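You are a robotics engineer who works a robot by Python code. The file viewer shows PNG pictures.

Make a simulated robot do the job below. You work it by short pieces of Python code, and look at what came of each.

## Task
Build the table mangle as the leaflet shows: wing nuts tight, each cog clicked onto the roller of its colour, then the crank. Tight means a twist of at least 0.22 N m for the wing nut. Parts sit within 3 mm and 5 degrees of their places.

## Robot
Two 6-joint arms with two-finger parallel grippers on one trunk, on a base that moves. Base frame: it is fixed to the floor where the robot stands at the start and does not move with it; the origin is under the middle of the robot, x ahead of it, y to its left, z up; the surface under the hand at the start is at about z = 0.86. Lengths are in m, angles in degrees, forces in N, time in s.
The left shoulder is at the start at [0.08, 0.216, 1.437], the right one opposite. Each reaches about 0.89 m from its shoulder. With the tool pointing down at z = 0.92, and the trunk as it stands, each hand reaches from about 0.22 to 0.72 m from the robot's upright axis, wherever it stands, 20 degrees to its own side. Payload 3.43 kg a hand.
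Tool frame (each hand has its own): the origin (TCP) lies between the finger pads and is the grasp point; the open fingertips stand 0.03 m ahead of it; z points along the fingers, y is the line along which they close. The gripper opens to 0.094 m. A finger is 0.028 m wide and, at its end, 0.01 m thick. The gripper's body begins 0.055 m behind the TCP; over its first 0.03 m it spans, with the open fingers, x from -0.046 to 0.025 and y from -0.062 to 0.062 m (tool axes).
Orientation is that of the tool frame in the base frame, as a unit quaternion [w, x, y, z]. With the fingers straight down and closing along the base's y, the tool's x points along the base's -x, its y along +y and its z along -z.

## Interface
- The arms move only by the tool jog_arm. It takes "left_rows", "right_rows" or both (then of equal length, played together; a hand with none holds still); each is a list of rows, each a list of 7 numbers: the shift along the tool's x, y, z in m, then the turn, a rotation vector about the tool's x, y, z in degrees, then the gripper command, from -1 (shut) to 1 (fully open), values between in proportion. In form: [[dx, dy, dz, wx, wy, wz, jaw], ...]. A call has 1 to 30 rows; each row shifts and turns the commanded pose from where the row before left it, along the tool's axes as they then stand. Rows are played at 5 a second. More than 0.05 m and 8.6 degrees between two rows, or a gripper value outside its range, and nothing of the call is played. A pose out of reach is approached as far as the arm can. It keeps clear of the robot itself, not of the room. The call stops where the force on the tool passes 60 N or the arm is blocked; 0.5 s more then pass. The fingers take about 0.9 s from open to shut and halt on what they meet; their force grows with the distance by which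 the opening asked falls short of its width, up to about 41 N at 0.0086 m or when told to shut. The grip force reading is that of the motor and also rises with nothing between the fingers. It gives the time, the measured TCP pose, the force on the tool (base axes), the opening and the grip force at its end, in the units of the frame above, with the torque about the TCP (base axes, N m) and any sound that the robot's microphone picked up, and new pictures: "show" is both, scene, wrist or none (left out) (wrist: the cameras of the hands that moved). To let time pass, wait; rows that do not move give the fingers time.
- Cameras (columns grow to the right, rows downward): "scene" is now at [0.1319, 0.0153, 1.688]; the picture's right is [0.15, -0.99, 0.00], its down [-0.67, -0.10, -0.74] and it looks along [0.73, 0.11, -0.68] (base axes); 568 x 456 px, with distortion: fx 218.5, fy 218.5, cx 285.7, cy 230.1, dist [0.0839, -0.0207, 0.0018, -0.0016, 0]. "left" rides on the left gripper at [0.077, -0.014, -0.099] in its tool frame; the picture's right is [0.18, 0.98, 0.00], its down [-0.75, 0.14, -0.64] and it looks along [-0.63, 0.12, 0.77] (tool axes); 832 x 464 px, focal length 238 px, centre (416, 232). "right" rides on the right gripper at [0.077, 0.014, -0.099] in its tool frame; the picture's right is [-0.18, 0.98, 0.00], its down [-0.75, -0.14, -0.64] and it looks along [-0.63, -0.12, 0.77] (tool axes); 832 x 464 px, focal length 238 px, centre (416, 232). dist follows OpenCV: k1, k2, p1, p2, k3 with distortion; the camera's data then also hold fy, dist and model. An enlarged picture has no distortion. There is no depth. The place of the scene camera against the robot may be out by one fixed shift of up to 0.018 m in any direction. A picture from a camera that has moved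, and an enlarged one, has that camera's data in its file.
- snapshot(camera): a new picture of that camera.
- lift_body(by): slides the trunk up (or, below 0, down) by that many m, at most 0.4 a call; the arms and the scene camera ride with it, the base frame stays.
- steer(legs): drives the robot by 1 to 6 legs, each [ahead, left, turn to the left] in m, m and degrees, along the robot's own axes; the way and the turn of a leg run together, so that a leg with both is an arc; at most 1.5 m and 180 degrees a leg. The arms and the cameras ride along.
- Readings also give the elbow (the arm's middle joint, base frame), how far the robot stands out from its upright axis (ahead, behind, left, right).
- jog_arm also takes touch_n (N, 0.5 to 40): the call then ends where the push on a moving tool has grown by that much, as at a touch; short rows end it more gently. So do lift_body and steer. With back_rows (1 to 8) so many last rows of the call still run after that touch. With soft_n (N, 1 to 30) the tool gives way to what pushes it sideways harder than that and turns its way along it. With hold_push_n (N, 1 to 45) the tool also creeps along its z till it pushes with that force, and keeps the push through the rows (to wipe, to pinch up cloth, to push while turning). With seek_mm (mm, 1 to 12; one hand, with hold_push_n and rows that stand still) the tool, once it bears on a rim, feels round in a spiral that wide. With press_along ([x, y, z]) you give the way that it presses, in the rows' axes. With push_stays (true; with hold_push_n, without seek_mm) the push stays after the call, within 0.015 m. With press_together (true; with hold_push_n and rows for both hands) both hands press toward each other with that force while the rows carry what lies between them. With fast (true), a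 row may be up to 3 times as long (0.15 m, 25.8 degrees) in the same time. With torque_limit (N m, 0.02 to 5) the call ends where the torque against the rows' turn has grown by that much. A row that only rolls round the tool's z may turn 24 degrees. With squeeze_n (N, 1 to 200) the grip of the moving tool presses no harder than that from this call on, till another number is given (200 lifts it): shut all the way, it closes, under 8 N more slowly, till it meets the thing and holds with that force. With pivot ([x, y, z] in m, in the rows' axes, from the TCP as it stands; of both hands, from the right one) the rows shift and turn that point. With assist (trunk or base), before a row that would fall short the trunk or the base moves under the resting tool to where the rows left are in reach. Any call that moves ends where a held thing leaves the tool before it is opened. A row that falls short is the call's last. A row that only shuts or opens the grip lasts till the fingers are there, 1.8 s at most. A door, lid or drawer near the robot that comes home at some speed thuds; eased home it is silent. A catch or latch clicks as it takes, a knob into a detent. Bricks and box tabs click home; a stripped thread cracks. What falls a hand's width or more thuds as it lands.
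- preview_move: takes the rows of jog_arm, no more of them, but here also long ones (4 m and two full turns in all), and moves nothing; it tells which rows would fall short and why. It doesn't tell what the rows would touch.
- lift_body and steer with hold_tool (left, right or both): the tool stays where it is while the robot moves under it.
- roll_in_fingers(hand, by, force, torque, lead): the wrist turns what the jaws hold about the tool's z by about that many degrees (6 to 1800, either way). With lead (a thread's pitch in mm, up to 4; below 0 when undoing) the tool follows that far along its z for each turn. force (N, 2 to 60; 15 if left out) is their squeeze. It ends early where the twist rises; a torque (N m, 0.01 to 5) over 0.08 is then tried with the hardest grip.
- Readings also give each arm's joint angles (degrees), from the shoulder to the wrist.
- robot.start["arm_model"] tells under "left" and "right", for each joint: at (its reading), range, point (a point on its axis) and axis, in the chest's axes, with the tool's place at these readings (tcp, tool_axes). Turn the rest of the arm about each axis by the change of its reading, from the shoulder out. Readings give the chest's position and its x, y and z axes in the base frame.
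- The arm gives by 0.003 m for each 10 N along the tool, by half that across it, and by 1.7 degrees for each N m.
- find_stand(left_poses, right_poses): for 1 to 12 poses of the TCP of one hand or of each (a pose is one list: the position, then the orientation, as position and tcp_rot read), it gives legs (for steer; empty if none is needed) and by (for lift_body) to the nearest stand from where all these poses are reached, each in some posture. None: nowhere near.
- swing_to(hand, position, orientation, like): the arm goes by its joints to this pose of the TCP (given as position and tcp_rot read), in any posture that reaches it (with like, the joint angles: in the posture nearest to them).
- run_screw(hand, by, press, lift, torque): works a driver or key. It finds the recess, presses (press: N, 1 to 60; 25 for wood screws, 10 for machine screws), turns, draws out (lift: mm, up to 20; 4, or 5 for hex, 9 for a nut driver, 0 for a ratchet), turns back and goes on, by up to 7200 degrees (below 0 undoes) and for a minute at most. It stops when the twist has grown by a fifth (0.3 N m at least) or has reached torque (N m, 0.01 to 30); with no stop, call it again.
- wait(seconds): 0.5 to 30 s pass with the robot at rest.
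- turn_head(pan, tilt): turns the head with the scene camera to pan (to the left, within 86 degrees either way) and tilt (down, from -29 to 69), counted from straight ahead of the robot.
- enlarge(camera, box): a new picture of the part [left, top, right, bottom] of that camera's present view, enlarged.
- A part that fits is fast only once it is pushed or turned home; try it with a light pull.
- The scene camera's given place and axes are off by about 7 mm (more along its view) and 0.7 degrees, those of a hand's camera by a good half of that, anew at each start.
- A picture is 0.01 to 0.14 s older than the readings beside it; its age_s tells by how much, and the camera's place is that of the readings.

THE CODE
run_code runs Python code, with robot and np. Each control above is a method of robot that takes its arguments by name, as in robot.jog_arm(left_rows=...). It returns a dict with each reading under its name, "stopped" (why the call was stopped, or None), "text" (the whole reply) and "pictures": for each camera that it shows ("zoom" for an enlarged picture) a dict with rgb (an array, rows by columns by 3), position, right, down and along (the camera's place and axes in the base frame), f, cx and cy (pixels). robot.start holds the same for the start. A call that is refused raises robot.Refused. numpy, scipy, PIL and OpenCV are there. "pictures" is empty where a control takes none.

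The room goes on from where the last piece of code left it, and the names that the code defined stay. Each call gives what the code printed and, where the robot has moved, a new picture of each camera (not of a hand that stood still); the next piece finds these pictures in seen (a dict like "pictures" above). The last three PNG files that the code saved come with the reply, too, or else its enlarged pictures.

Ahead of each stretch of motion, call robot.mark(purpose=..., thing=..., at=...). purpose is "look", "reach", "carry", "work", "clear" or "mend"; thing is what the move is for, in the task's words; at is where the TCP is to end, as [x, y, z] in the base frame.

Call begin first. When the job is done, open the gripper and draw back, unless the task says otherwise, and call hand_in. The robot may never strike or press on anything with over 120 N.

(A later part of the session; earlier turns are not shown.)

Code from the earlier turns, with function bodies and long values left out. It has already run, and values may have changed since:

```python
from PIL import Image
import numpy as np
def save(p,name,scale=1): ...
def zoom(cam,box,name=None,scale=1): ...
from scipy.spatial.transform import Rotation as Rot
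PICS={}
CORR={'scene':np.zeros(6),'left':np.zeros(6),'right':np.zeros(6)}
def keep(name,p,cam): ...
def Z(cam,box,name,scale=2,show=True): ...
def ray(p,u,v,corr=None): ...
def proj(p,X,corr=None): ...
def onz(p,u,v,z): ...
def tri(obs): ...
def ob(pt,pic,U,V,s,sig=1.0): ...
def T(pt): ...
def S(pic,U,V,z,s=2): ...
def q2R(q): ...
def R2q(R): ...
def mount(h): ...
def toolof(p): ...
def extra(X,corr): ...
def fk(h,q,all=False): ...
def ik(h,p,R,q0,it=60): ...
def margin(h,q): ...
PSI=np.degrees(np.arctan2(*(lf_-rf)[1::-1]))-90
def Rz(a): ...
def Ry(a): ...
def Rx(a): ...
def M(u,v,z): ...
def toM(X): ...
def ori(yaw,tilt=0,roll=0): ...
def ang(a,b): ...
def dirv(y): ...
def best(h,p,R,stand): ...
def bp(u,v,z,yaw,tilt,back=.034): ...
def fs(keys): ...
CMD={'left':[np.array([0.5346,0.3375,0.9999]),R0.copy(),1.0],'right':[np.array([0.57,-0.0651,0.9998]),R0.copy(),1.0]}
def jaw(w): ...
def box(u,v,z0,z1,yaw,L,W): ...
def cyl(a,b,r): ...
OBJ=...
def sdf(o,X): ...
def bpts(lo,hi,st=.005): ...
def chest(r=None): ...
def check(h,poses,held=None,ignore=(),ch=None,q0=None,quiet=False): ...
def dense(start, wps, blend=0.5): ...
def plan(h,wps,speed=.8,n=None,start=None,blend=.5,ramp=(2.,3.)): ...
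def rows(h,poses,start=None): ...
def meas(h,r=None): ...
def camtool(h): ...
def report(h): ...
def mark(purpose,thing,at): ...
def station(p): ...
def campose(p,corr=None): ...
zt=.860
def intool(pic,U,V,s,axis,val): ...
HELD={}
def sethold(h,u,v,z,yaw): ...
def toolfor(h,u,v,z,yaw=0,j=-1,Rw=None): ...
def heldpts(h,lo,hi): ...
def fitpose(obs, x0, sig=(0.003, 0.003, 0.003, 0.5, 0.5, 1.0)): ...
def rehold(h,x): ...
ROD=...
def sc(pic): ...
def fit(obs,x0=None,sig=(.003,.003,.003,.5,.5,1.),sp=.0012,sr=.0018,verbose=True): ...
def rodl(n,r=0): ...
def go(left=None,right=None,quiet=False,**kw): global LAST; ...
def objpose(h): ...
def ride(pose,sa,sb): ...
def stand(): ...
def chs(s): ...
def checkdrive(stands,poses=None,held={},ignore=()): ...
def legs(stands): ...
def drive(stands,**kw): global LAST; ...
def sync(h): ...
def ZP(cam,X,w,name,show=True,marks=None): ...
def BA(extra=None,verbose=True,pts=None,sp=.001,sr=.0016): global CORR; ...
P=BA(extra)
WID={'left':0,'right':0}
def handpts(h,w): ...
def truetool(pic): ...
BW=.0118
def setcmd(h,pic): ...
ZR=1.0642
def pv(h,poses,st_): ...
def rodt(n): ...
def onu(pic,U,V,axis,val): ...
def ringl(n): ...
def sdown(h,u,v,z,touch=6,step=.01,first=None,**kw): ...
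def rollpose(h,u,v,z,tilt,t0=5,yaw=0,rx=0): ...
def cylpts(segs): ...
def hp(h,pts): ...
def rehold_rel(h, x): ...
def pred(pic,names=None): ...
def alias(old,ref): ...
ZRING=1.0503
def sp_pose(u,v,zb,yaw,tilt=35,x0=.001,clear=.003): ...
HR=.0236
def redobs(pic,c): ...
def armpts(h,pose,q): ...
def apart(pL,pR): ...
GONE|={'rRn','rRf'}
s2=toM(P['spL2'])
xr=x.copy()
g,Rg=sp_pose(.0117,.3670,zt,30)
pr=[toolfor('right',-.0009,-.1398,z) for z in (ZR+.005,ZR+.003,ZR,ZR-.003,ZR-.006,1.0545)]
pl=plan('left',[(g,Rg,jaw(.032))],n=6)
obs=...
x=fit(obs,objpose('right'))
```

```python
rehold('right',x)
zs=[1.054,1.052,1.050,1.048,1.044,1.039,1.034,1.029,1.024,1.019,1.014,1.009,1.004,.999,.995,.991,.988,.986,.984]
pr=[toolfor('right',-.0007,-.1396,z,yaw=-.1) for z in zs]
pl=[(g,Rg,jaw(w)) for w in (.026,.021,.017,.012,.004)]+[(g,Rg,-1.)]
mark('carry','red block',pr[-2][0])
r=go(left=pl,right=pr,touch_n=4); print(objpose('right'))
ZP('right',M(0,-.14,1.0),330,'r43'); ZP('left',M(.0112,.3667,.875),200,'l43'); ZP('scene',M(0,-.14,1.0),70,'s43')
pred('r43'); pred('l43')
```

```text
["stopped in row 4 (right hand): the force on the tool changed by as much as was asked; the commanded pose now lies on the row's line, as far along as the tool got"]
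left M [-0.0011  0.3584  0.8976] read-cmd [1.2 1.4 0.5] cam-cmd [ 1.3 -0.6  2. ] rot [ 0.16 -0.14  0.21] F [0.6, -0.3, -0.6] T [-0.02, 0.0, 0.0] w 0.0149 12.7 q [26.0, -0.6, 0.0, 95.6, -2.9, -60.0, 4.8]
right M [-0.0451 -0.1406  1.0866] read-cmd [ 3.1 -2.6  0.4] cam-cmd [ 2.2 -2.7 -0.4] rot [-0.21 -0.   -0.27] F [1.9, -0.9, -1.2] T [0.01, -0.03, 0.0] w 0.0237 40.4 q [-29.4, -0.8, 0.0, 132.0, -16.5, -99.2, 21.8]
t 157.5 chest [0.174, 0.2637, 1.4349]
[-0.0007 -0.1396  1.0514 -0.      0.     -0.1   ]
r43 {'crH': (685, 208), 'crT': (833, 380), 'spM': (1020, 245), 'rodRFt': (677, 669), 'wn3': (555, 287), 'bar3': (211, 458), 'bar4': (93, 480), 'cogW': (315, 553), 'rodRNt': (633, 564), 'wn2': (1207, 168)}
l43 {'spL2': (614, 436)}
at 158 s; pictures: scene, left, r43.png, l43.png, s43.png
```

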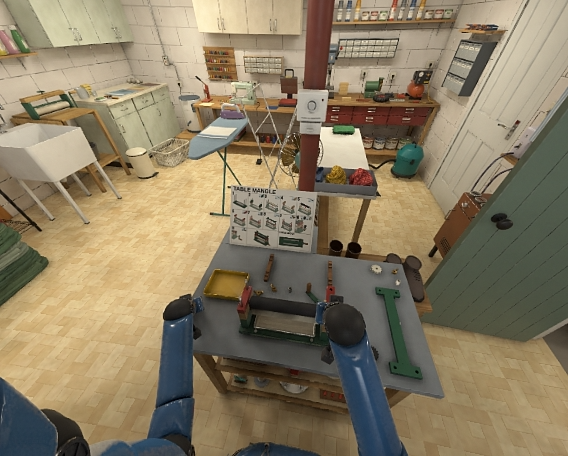

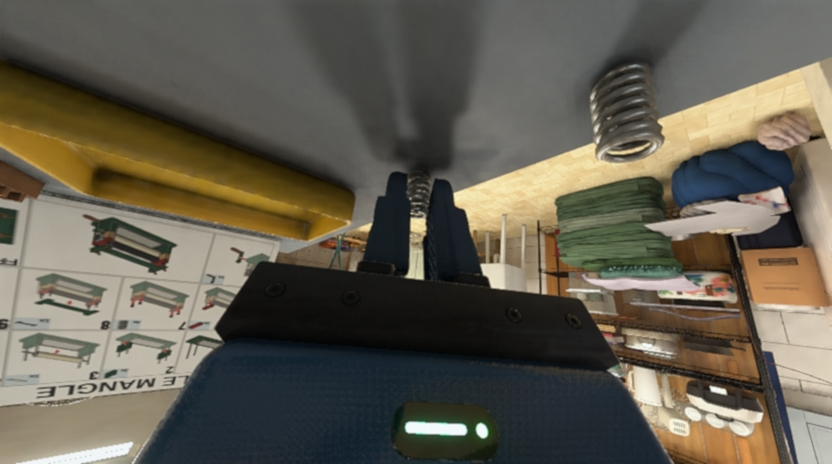

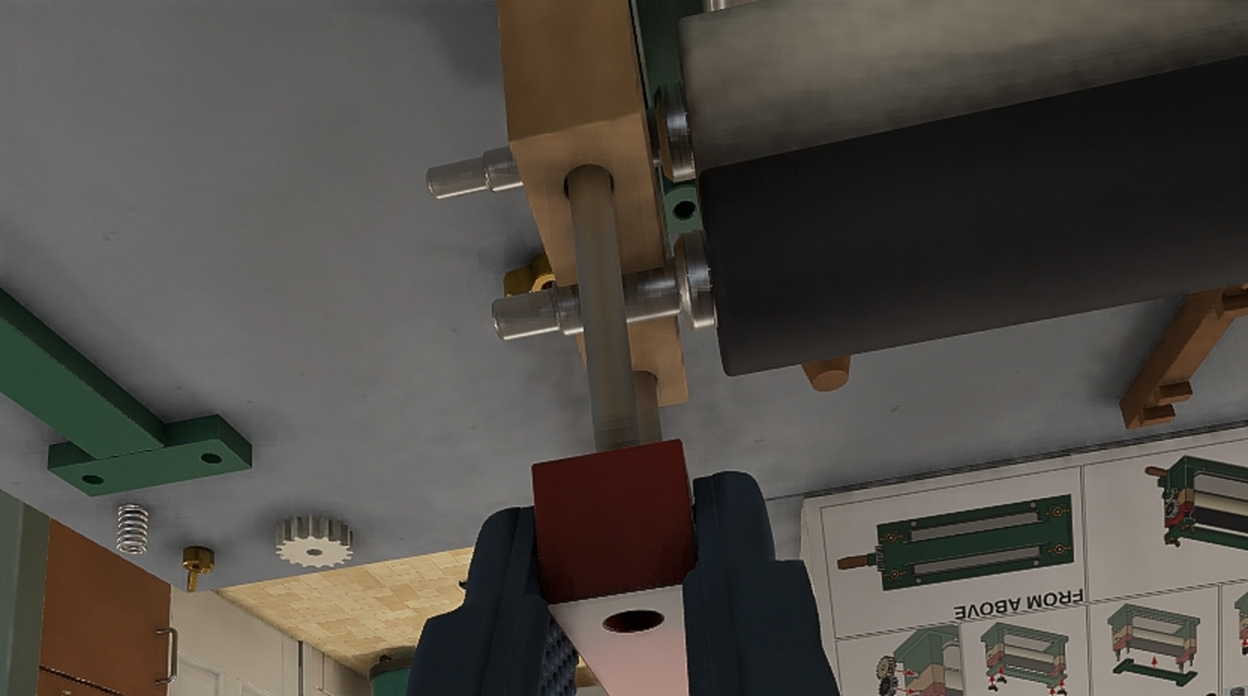

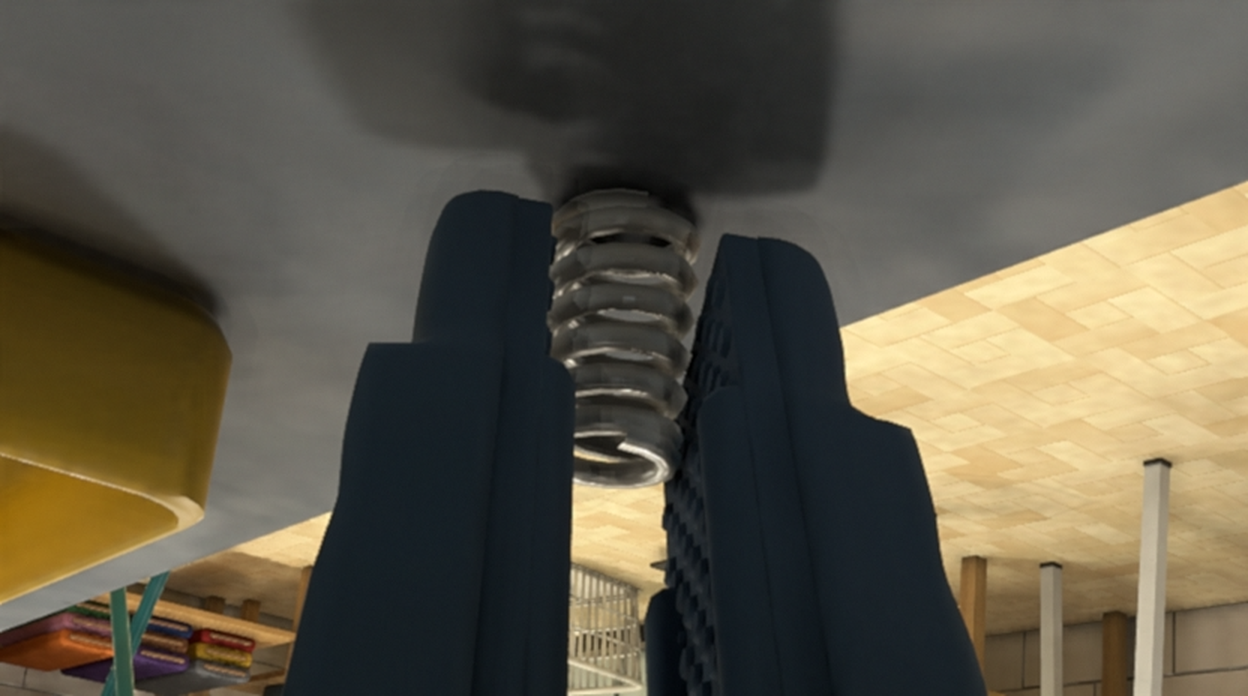

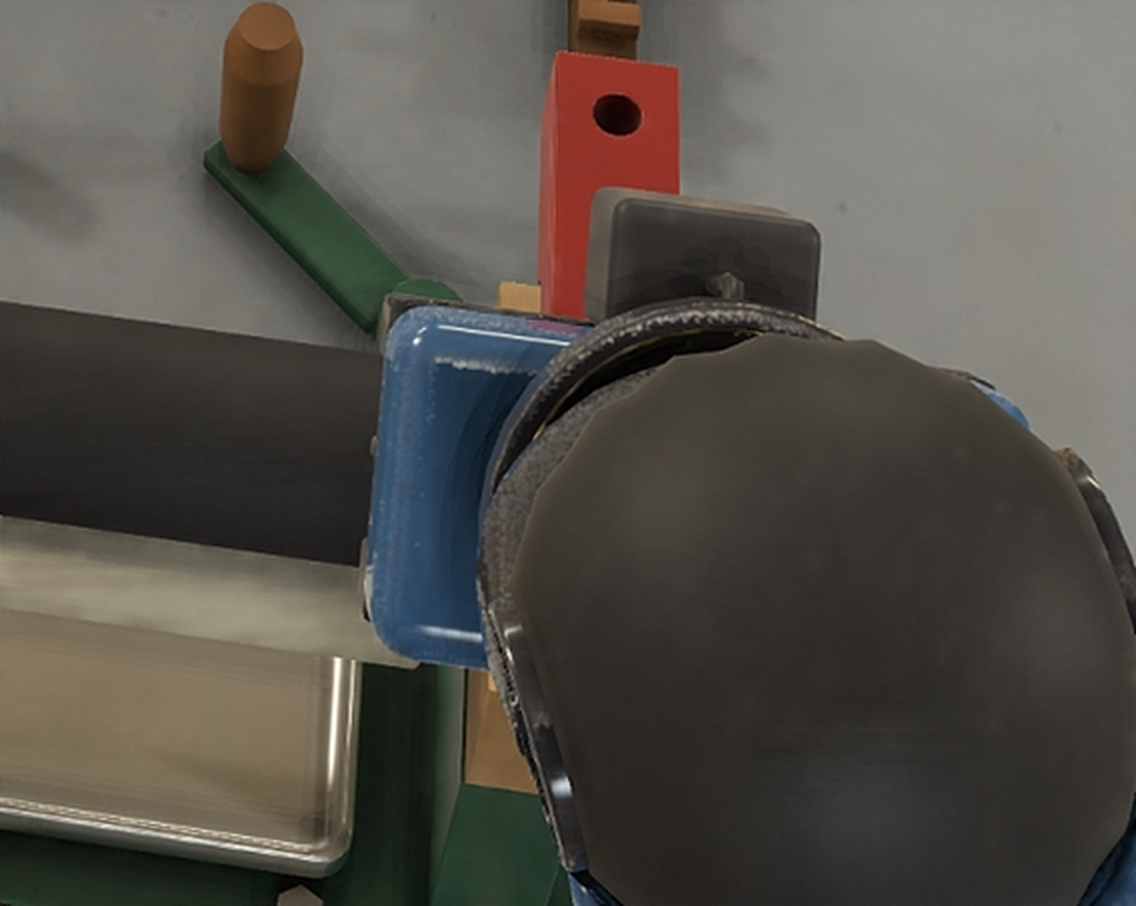

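```python
obs=redobs('r43',[(532,464),(681,438),(548,604,.4),None,(633,621),None,None,None])
obs+=[('p',[.032,0,HR],'s43',617,114),('p',[.045,BW,HR],'s43',556,51),('p',[.045,-BW,HR],'s43',678,65)]
obs+=[('P','crT','s43',266,27,.4),('P','crT','r43',829,379,.5),('P','cogW','r43',315,552,.8),('P','bar3','r43',211,458,.8),('P','bar4','r43',93,480,.8),('P','crH','r43',685,209,.6)]
obs+=[('L',rodl('RN',.004),'r43',569,190),('L',rodl('RN',.004),'r43',612,190),('L',rodl('RN',.004),'r43',594,440),('L',rodl('RN',.004),'r43',637,430),('L',rodl('RF',.004),'r43',660,425),('L',rodl('RF',.004),'r43',657,385)]
x=fit(obs,objpose('right'))
r=robot.wait(seconds=.5); print(r['right_contact_force'],r['right_torque'])
ZP('right',M(-.03,-.14,1.055),130,'r43b')
```

```text
pose [-0.0006 -0.1403  1.0512 -0.1458  0.0981  0.0434] sd [0.69 0.25 0.76] [0.35 0.44 0.28]
 res [ 0.1 -0.   0.2 -0.   1.6 -0.1 -1.   0.1 -0.1  0.4  0.3 -1.2 -0.2  0.8  0.3  0.1 -1.2 -1.1 -0.  -0.1 -0.1  0.2  0.1  0.6  0.6  0.5 -0.7  0.8 -0.3 -1.9 -1.
  1.5]
  right [-0.9  0.5  0.7] [-0.02 -0.01  0.04]
  scene [ 0.2 -0.2  0. ] [-0.02 -0.02 -0.03]
[2.4, -0.4, -1.2] [0.01, -0.02, 0.0]
at 158 s; pictures: scene, r43b.png
```

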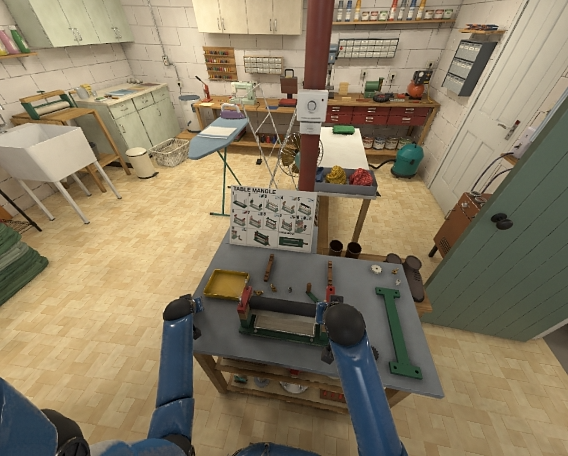

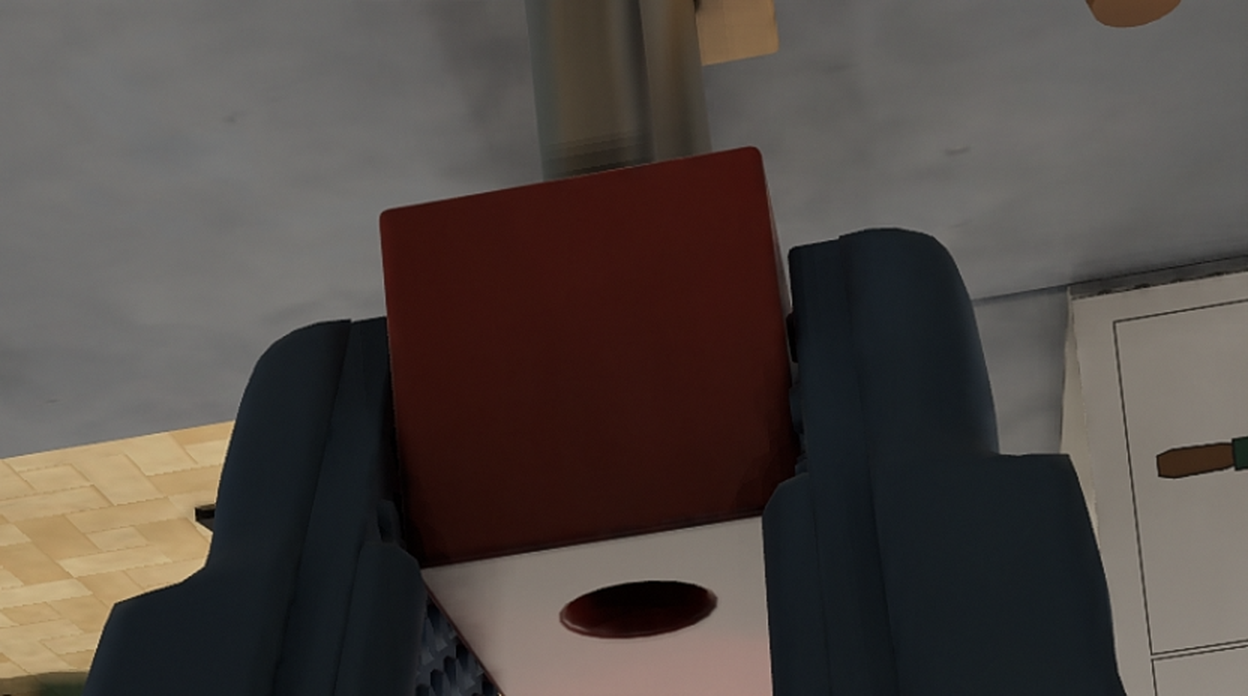

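```python
rehold('right',x)
zs=[1.0515,1.0505,1.049,1.047,1.044,1.039,1.034,1.029,1.024,1.019,1.014,1.009,1.004,.999,.995,.991,.988,.986,.984]
pr=[toolfor('right',.0003,-.1399,z,yaw=0) for z in zs]
r=go(left=[(g,Rg,-1.)],right=pr,touch_n=5); print(objpose('right'))
ZP('right',M(0,-.14,objpose('right')[2]),330,'r44'); ZP('scene',M(0,-.14,1.0),70,'s44')
pred('r44')
```

```text
["stopped in row 19 (right hand): the force on the tool changed by as much as was asked; the commanded pose now lies on the row's line, as far along as the tool got"]
left M [-0.0016  0.3583  0.8975] read-cmd [0.8 1.4 0.6] cam-cmd [ 0.9 -0.6  1.9] rot [ 0.16 -0.07  0.2 ] F [0.6, 1.2, -0.4] T [-0.01, 0.04, -0.01] w 0.0141 40.6 q [26.0, -0.5, 0.0, 95.5, -2.9, -60.1, 4.8]
right M [-0.0456 -0.1386  1.0233] read-cmd [ 2.2 -2.8 -0.4] cam-cmd [ 1.  -0.9  0.5] rot [ 0.14  0.23 -0.2 ] F [0.7, 0.3, 1.0] T [-0.02, -0.01, -0.02] w 0.0236 40.3 q [-29.2, -5.9, 0.0, 124.4, -15.8, -86.9, 25.4]
t 162.5 chest [0.1733, 0.2637, 1.4348]
[ 0.0003 -0.1399  0.9871  0.      0.      0.    ]
r44 {'crH': (683, 148), 'crT': (837, 317), 'spM': (1032, 176), 'wn3': (545, 216), 'bar3': (188, 368), 'bar4': (65, 390), 'cogW': (297, 441), 'wn2': (1228, 97)}
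at 163 s; pictures: scene, right, r44.png, s44.png
```

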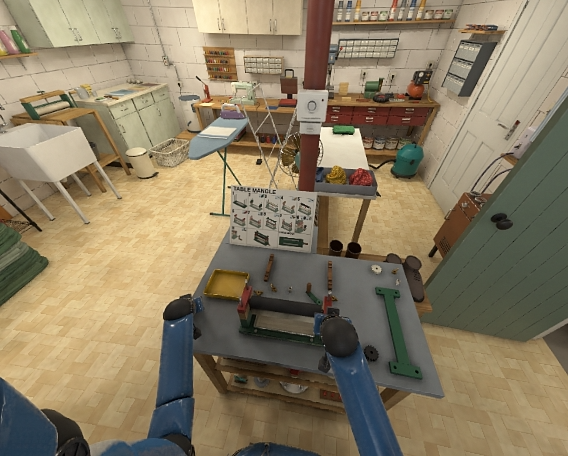

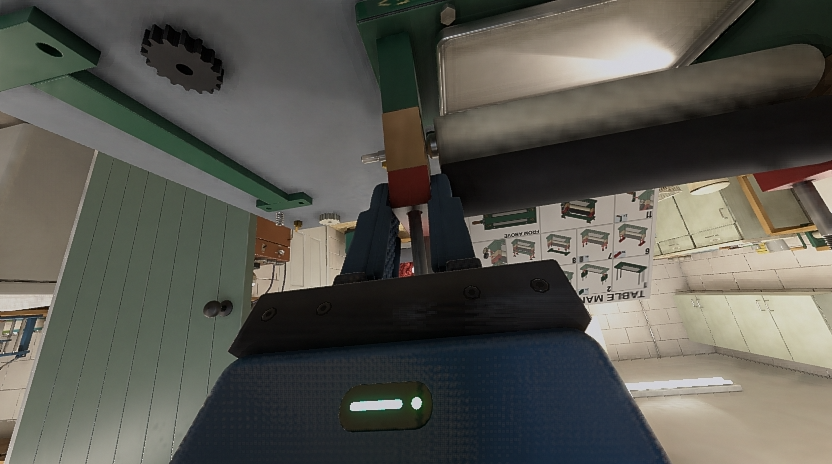

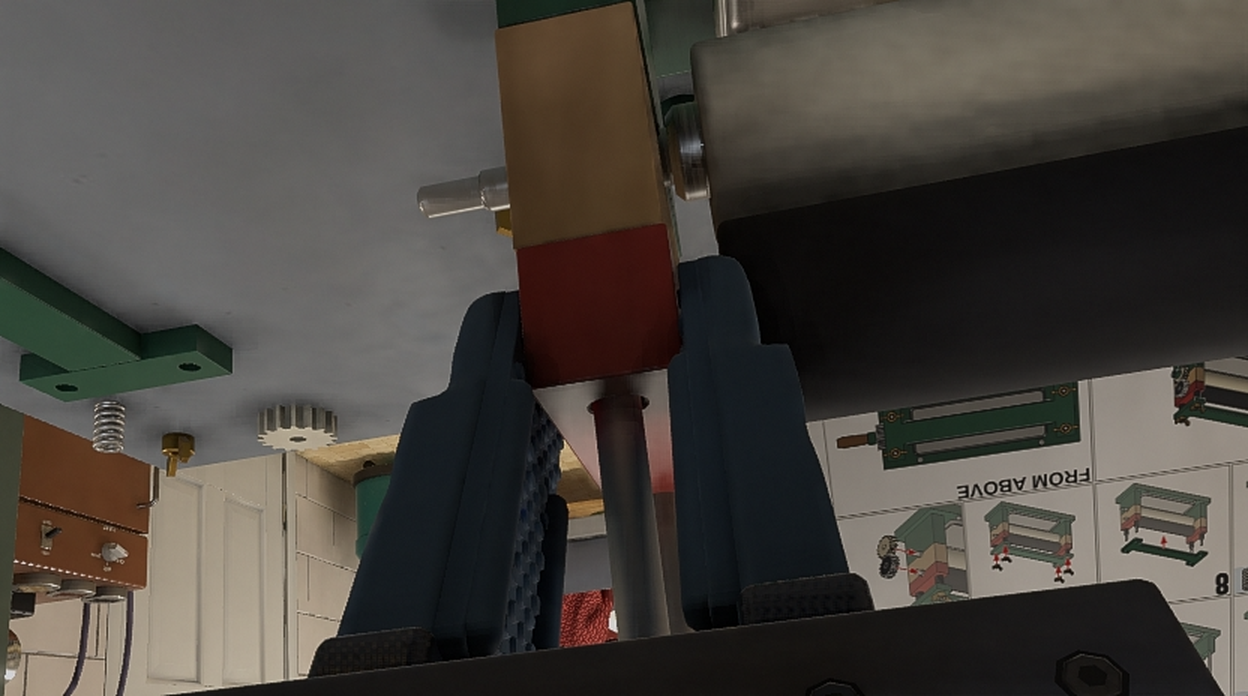

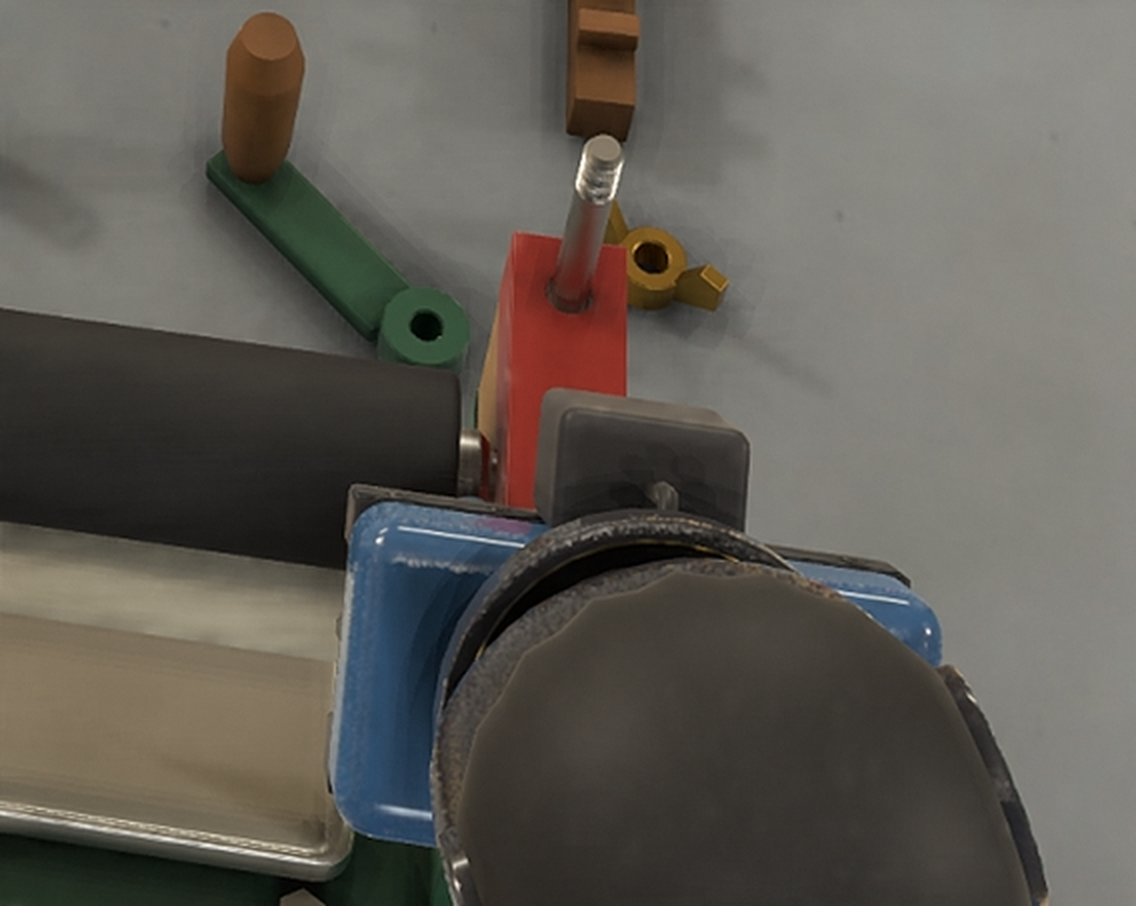

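```python
OBJ['rR']=('box',np.array([0,-.14,.9992]),np.eye(3),np.array([.045,.012,.0127]))
sethold('left',.0122,.3672,zt,30); WID['left']=.014; WID['right']=0
del OBJ['sp2']; GONE.add('spL2') if isinstance(GONE,set) else GONE.append('spL2')
SPB=([-.0073,-.0073,0],[.0073,.0073,.025])
pL=plan('left',[toolfor('left',.0122,.3672,.93,30),toolfor('left',.03,.27,1.10,10),toolfor('left',*ROD['LF'],ZR+.03,-10),toolfor('left',*ROD['LF'],ZR+.007,-10)])
q=check('left',pL,heldpts('left',*SPB))
check('left',[toolfor('left',*ROD['LF'],z,-10) for z in np.linspace(1.07,1.0105,7)],q0=q)
p,R,_=CMD['right']
s4=np.array([.25,-.451])
g4,R4=sp_pose(*s4,zt,-22); pre4=g4-R4[:,2]*.012+np.array([0,0,.02])
rel=[(p,R,jaw(.03)),(p,R,jaw(.036))]
pR=rel+plan('right',[(p-R[:,2]*.035+M(-.01,0,0)-M(0,0,0),R,jaw(.036)),(M(-.07,-.21,1.10),ori(-8,35),jaw(.034)),(M(.17,-.41,1.0),R4,jaw(.032)),(pre4,R4,jaw(.032))],start=rel[-1])
q=check('right',pR); check('right',[(g4,R4,jaw(.032))],q0=q); apart(pL,pR)
ZP('scene',M(.27,-.43,.87),50,'s45')
```

```text
left rows 13 min margin (10, 9, [8.0, 8.0, 0.0, 132.0, 7.0, -105.0, -8.0]) end q [3.0, 5.0, 0.0, 130.0, 8.0, -100.0, -10.0] | near: {'held-rodLF': (7, 12), 'held-table': (9, 0), 'fing-table': (12, 0), 'fing-rodLF': (13, 12)}
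left rows 7 min margin (15, 0, [3.0, 5.0, 0.0, 130.0, 8.0, -100.0, -10.0]) end q [3.0, -0.0, 0.0, 123.0, 8.0, -89.0, -11.0] | near: {'fing-rL': (2, 6), 'fing-rodLF': (3, 2), 'fing-rodLN': (10, 6), 'fing-black': (12, 6), 'body-rodLN': (13, 6)}
right rows 18 min margin (10, 4, [-27.0, -7.0, 0.0, 137.0, -17.0, -98.0, 24.0]) end q [12.0, 35.0, 0.0, 49.0, -8.0, -50.0, 13.0] | near: {'fing-rR': (0, 0), 'fing-wR': (4, 0), 'fing-black': (6, 1), 'fing-rodRN': (9, 0), 'fing-sp4': (16, 17)}
right rows 1 min margin (33, 0, [12.0, 40.0, 0.0, 35.0, -9.0, -41.0, 15.0]) end q [12.0, 40.0, 0.0, 35.0, -9.0, -41.0, 15.0] | near: {'fing-table': (3, 0), 'fing-sp4': (8, 0), 'fing-bar': (15, 0)}
apart mm [265, 269, 266, 256, 274, 307, 323, 331, 334, 333, 332, 338, 347, 357, 367, 375, 381, 384]
at 163 s; pictures: s45.png
```

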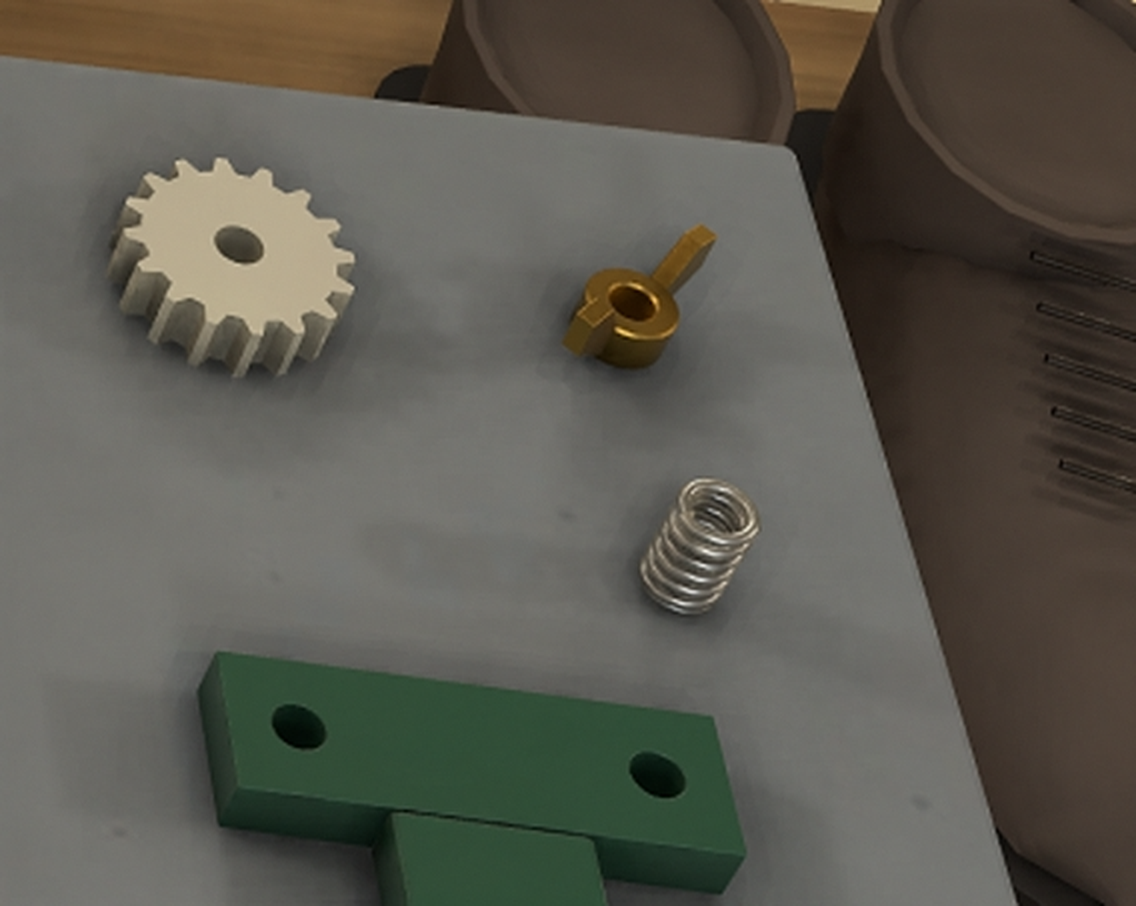

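```python
fit([('P','bar3','s45',299,726,.4),('P','bar4','s45',657,774,.4),('P','cogW','s45',239,245,.4)],verbose=False)
s4=onu('s45',719,508,2,.8845); print(s4,'wn4',onu('s45',632,300,2,.8707),onu('s45',703,233,2,.883),onu('s45',590,315,2,.883))
P['sp4']=M(*s4); P['wn4']=M(*onu('s45',632,300,2,.8707))
g4,R4=sp_pose(*s4[:2],zt,-22); pre4=g4-R4[:,2]*.012+np.array([0,0,.02])
pR=rel+plan('right',[(p-R[:,2]*.035+M(-.01,0,0)-M(0,0,0),R,jaw(.036)),(M(-.07,-.21,1.10),ori(-8,35),jaw(.034)),(M(.17,-.41,1.0),R4,jaw(.032)),(pre4,R4,jaw(.032))],start=rel[-1])
pL=plan('left',[toolfor('left',.0122,.3672,.93,30),toolfor('left',.035,.27,1.085,10),toolfor('left',.033,.15,ZR+.025,-10),toolfor('left',*ROD['LF'],ZR+.007,-10)],n=len(pR))
check('left',pL,heldpts('left',*SPB)); check('right',pR)
mark('carry','spring',pL[-1][0])
r=go(left=pL,right=pR)
ZP('left',M(*ROD['LF'],1.07),220,'l46'); ZP('scene',M(*ROD['LF'],1.05),60,'s46'); ZP('right',M(*s4[:2],.875),260,'r46')
pred('l46'); pred('r46'); pred('s46')
```

```text
[ 0.2515 -0.4501  0.8845] wn4 [ 0.312  -0.4504  0.8707] [ 0.3212 -0.4619  0.883 ] [ 0.2964 -0.4354  0.883 ]
left rows 18 min margin (12, 14, [7.0, 7.0, 0.0, 131.0, 8.0, -103.0, -9.0]) end q [3.0, 5.0, 0.0, 130.0, 8.0, -100.0, -10.0] | near: {'held-table': (6, 0), 'held-rodLF': (7, 17), 'fing-table': (9, 0), 'fing-rodLF': (13, 17)}
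right rows 18 min margin (10, 4, [-27.0, -7.0, 0.0, 137.0, -17.0, -98.0, 24.0]) end q [12.0, 36.0, 0.0, 49.0, -8.0, -50.0, 14.0] | near: {'fing-rR': (0, 0), 'fing-wR': (4, 0), 'fing-black': (6, 1), 'fing-rodRN': (9, 0), 'fing-sp4': (15, 17)}
left M [0.0145 0.1423 1.1065] read-cmd [ 1.2 -1.3 -0.2] cam-cmd [-0.6 -1.1 -0.3] rot [-0.05 -0.12  0.42] F [0.0, 0.2, 0.2] T [-0.02, 0.0, -0.01] w 0.0141 40.9 q [3.1, 5.0, 0.0, 129.5, 7.4, -99.9, -9.2]
right M [ 0.2316 -0.4443  0.9257] read-cmd [ 1.7 -3.5 -2.5] cam-cmd [ 1.3 -3.   0.2] rot [ 0.02  0.26 -0.18] F [0.5, 0.2, -0.1] T [-0.01, 0.01, 0.01] w 0.0317 0.0 q [11.8, 36.6, 0.0, 46.7, -7.6, -49.2, 13.4]
t 166.4 chest [0.1736, 0.2637, 1.4349]
l46 {'rodLFt': (631, 291)}
r46 {'bar4': (494, 19), 'sp4': (632, 406), 'wn4': (787, 463)}
s46 {'wn1': (798, 649), 'boltFL': (876, 872), 'rodLFt': (558, 416), 'rodLNt': (452, 736), 'wn2': (1089, 579)}
at 166 s; pictures: scene, right, left, l46.png, s46.png, r46.png
```

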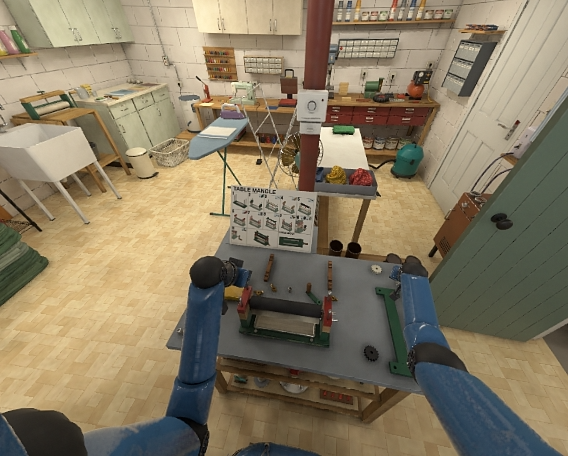

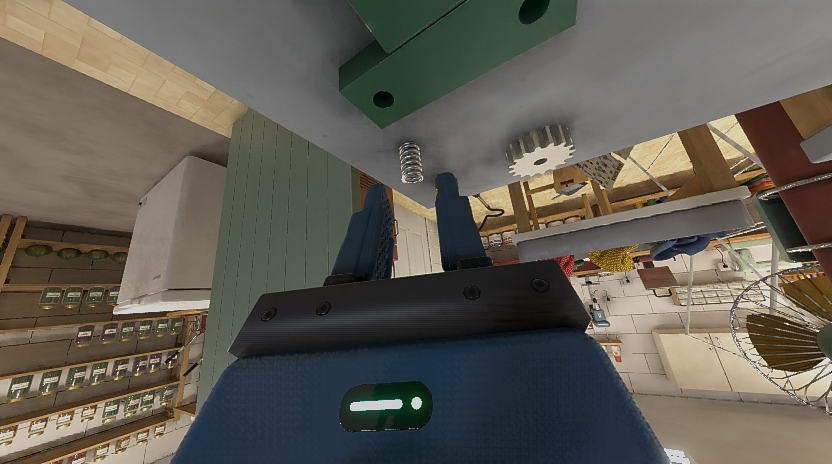

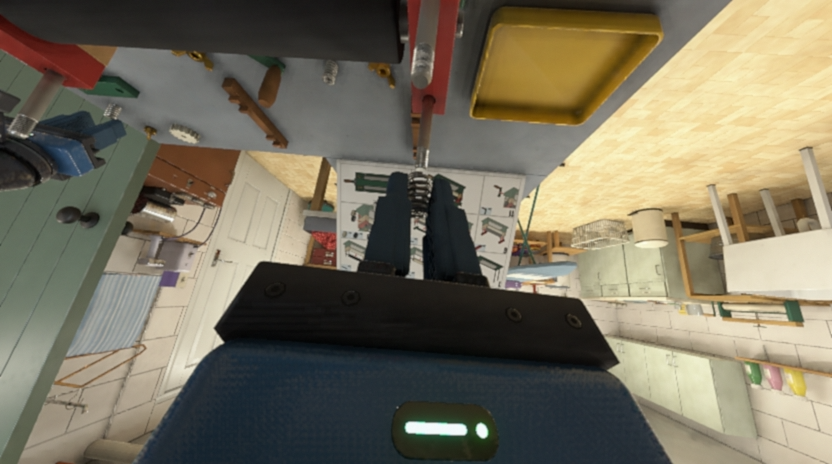

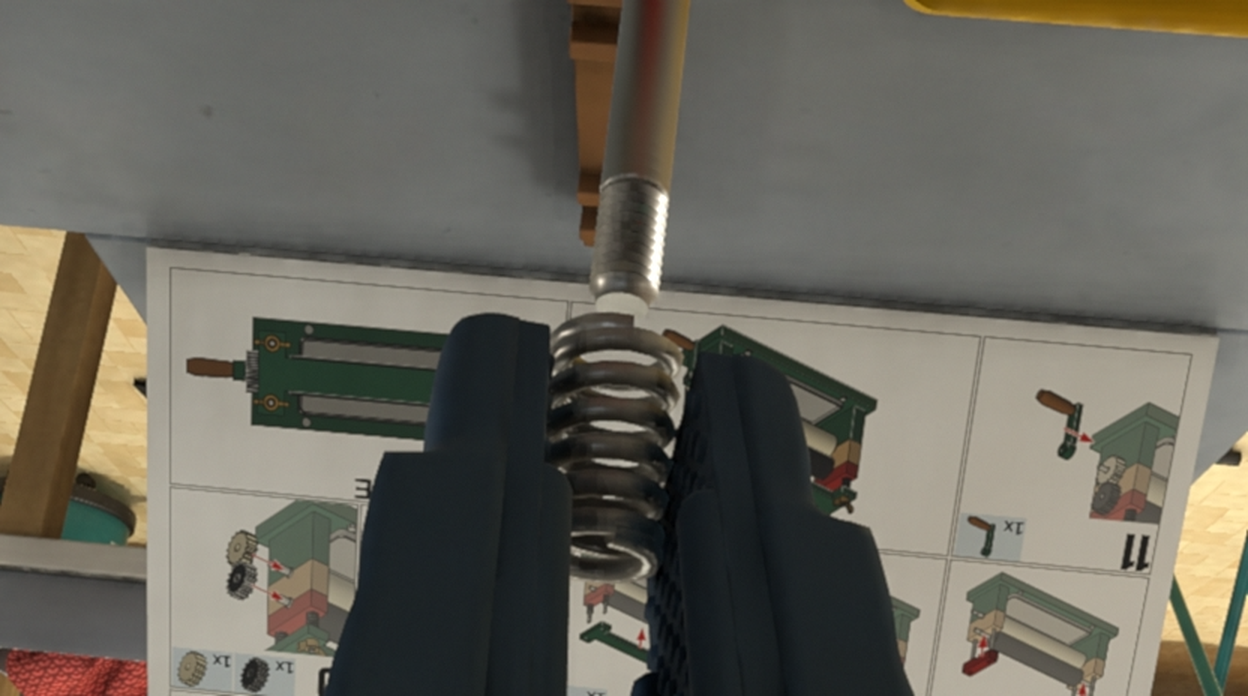

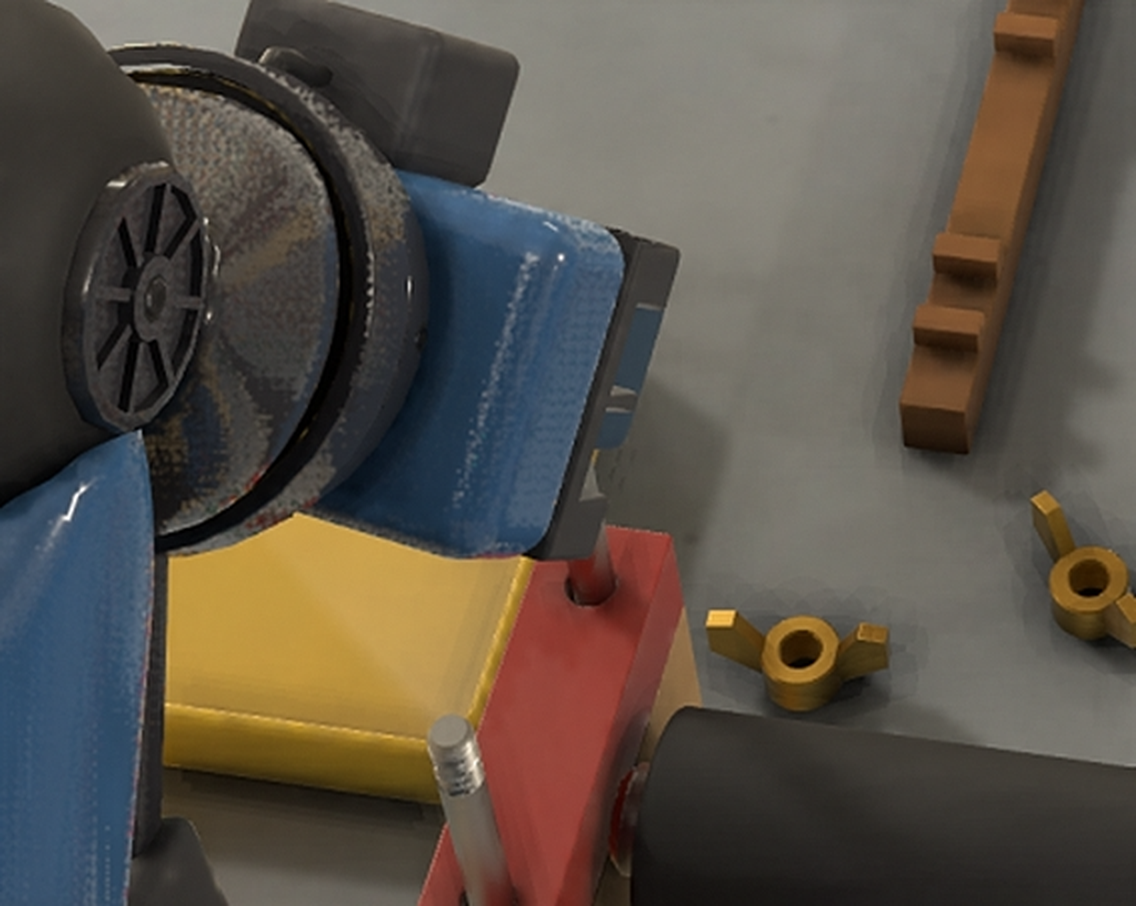

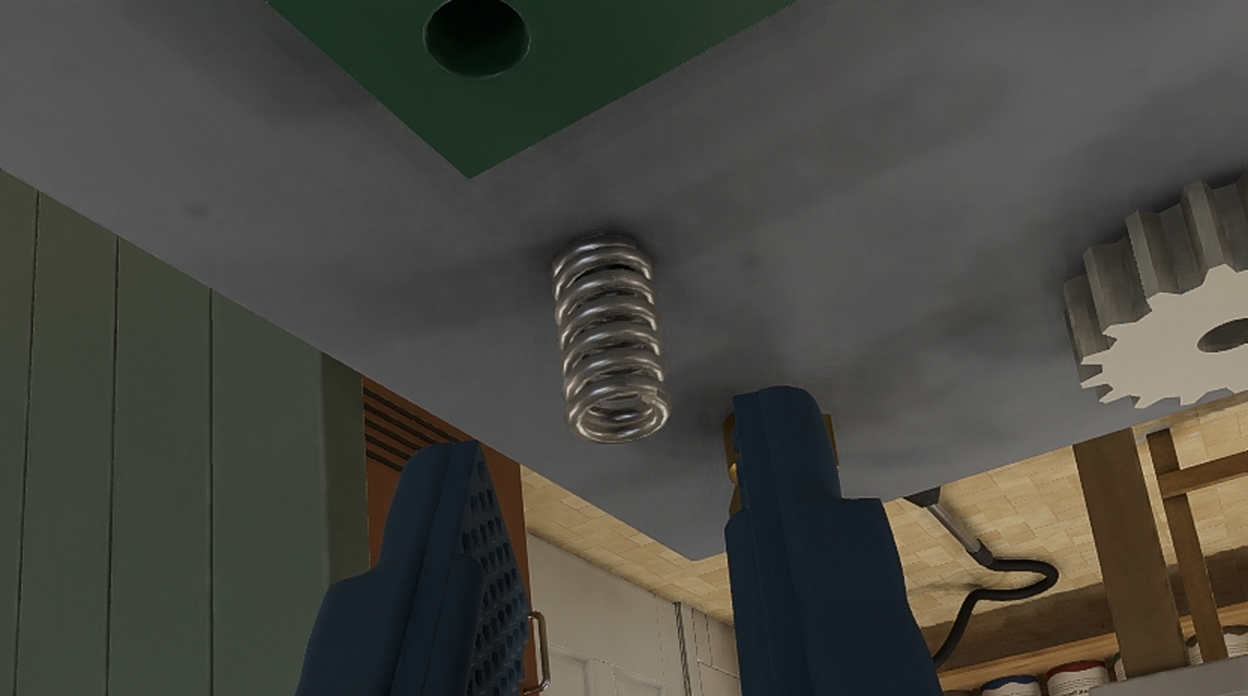

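```python
from PIL import ImageDraw
Z('left',[320,0,540,122],'l46b',1.5); Z('left',[375,140,465,190],'l46c',1.5); pred('l46b'); pred('l46c')
```

```text
l46b {'wn1': (627, 300), 'spM': (48, 450), 'boltFL': (438, 3), 'rodLNt': (579, 446), 'wn2': (356, 403)}
l46c {'rodLFt': (656, 383)}
at 166 s; pictures: l46b.png, l46c.png
```

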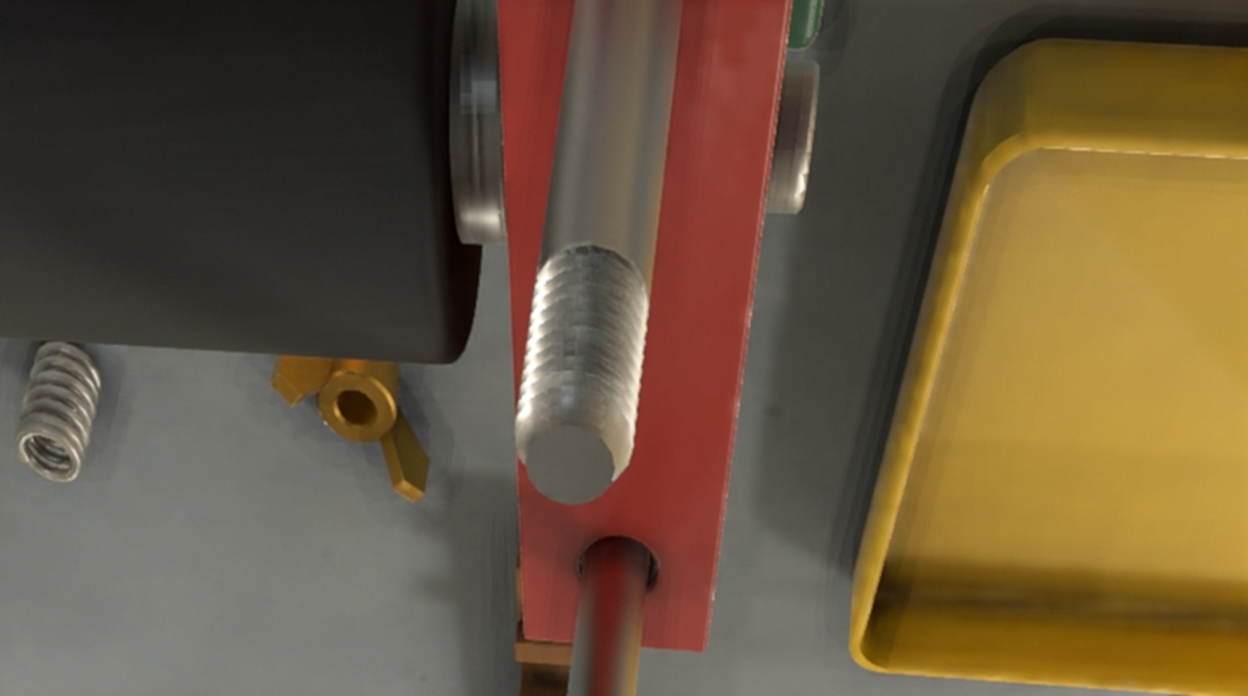

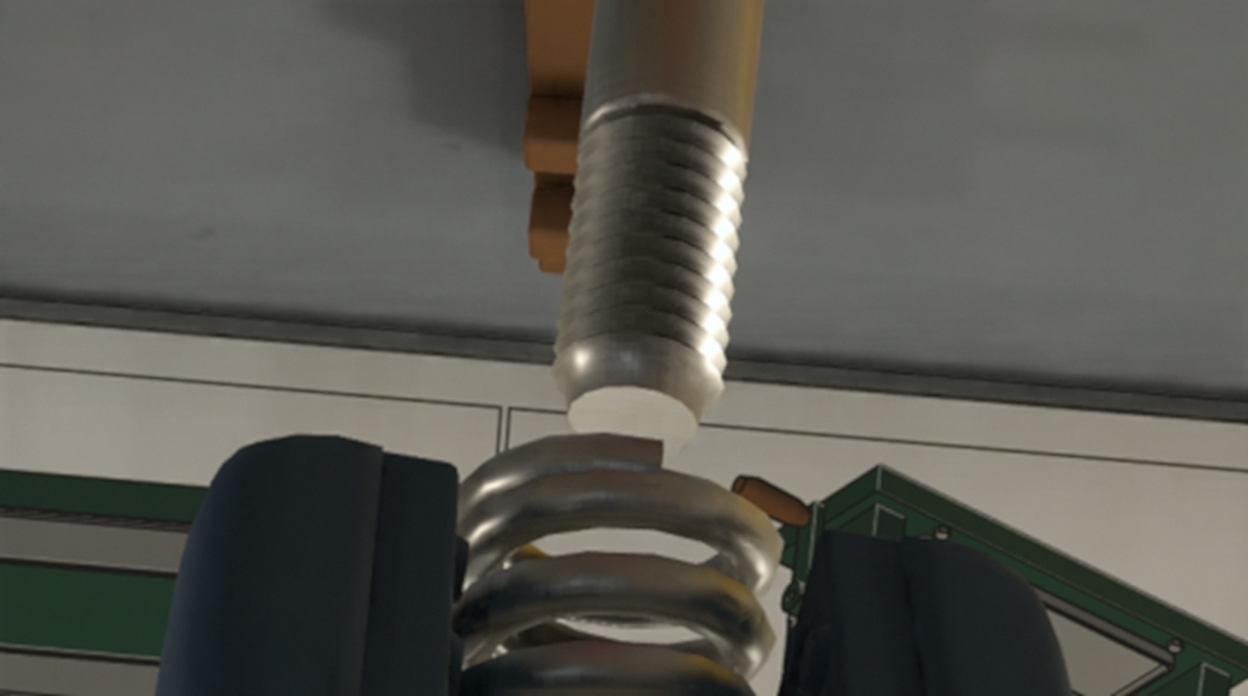

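```python
def circ(c,r,R=np.eye(3),n=48):
    a=np.linspace(0,2*np.pi,n); return np.asarray(c)+(np.c_[r*np.cos(a),r*np.sin(a),0*a])@R.T
def ov(pic,curves,name=None,col=(0,255,0)):
    p=PICS[pic]; s=sc(pic); im=Image.fromarray(p['rgb']); im=im.resize((int(im.width*s),int(im.height*s)),Image.LANCZOS); d=ImageDraw.Draw(im)
    for c in curves:
        X=np.array([M(*a) for a in c]); U=proj(p,X)*s
        d.line([tuple(a) for a in U],fill=col,width=1)
    im.save((name or pic+'_ov')+'.png')
def rodcurves(n): return [circ([*ROD[n],ZR],.0028),circ([*ROD[n],ZRING],.004)]
def trueobj(h,pic):
    t,Ro=HELD[h]; p,R=truetool(pic); return np.r_[toM(p+R@t),Rot.from_matrix(Rz(PSI).T@R@Ro).as_euler('xyz',degrees=True)]
def spcurves(x):
    R=Rot.from_euler('xyz',x[3:],degrees=True).as_matrix(); return [circ(x[:3]+R[:,2]*z,r,R) for z,r in((.001,.0073),(.024,.0073),(.025,.006))]
fit([('P',rodt('LN'),'l46b',570,465),('P',rodt('LF'),'l46c',632,419),('P','wn2','l46b',356,407,.6),('P','spM','l46b',50,455,.6),('L',ringl('LN'),'l46b',588,244),('L',ringl('LF'),'l46c',658,96),
     ('L',rodl('LN',.004),'l46b',573,5),('L',rodl('LN',.004),'l46b',683,5),('L',rodl('LF',.004),'l46b',570,680),('L',rodl('LF',.004),'l46b',639,680)])
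x=trueobj('left','l46'); print(x)
ov('l46',rodcurves('LF')+spcurves(x))
print(onu('r46',618,416,2,.8845),onu('r46',601,262,2,.86),onu('r46',477,36,2,.8742))
```

```text
pose [0. 0. 0. 0. 0. 0.] sd [3. 3. 3.] [0.5 0.5 1. ]
 res [ 0.1  0.1 -0.5  0.8  0.3  0.2  1.   0.2 -0.2 -0.8  0.5  0.1  0.2  0.7]
  left [ 0.1  0.8 -0.3] [-0.03  0.06 -0.07]
[ 0.0311  0.1399  1.0705 -0.0694 -0.075  -9.6557]
[ 0.2526 -0.4531  0.8845] [ 0.2513 -0.4524  0.86  ] [ 0.1969 -0.4335  0.8742]
at 166 s; pictures: l46_ov.png
```

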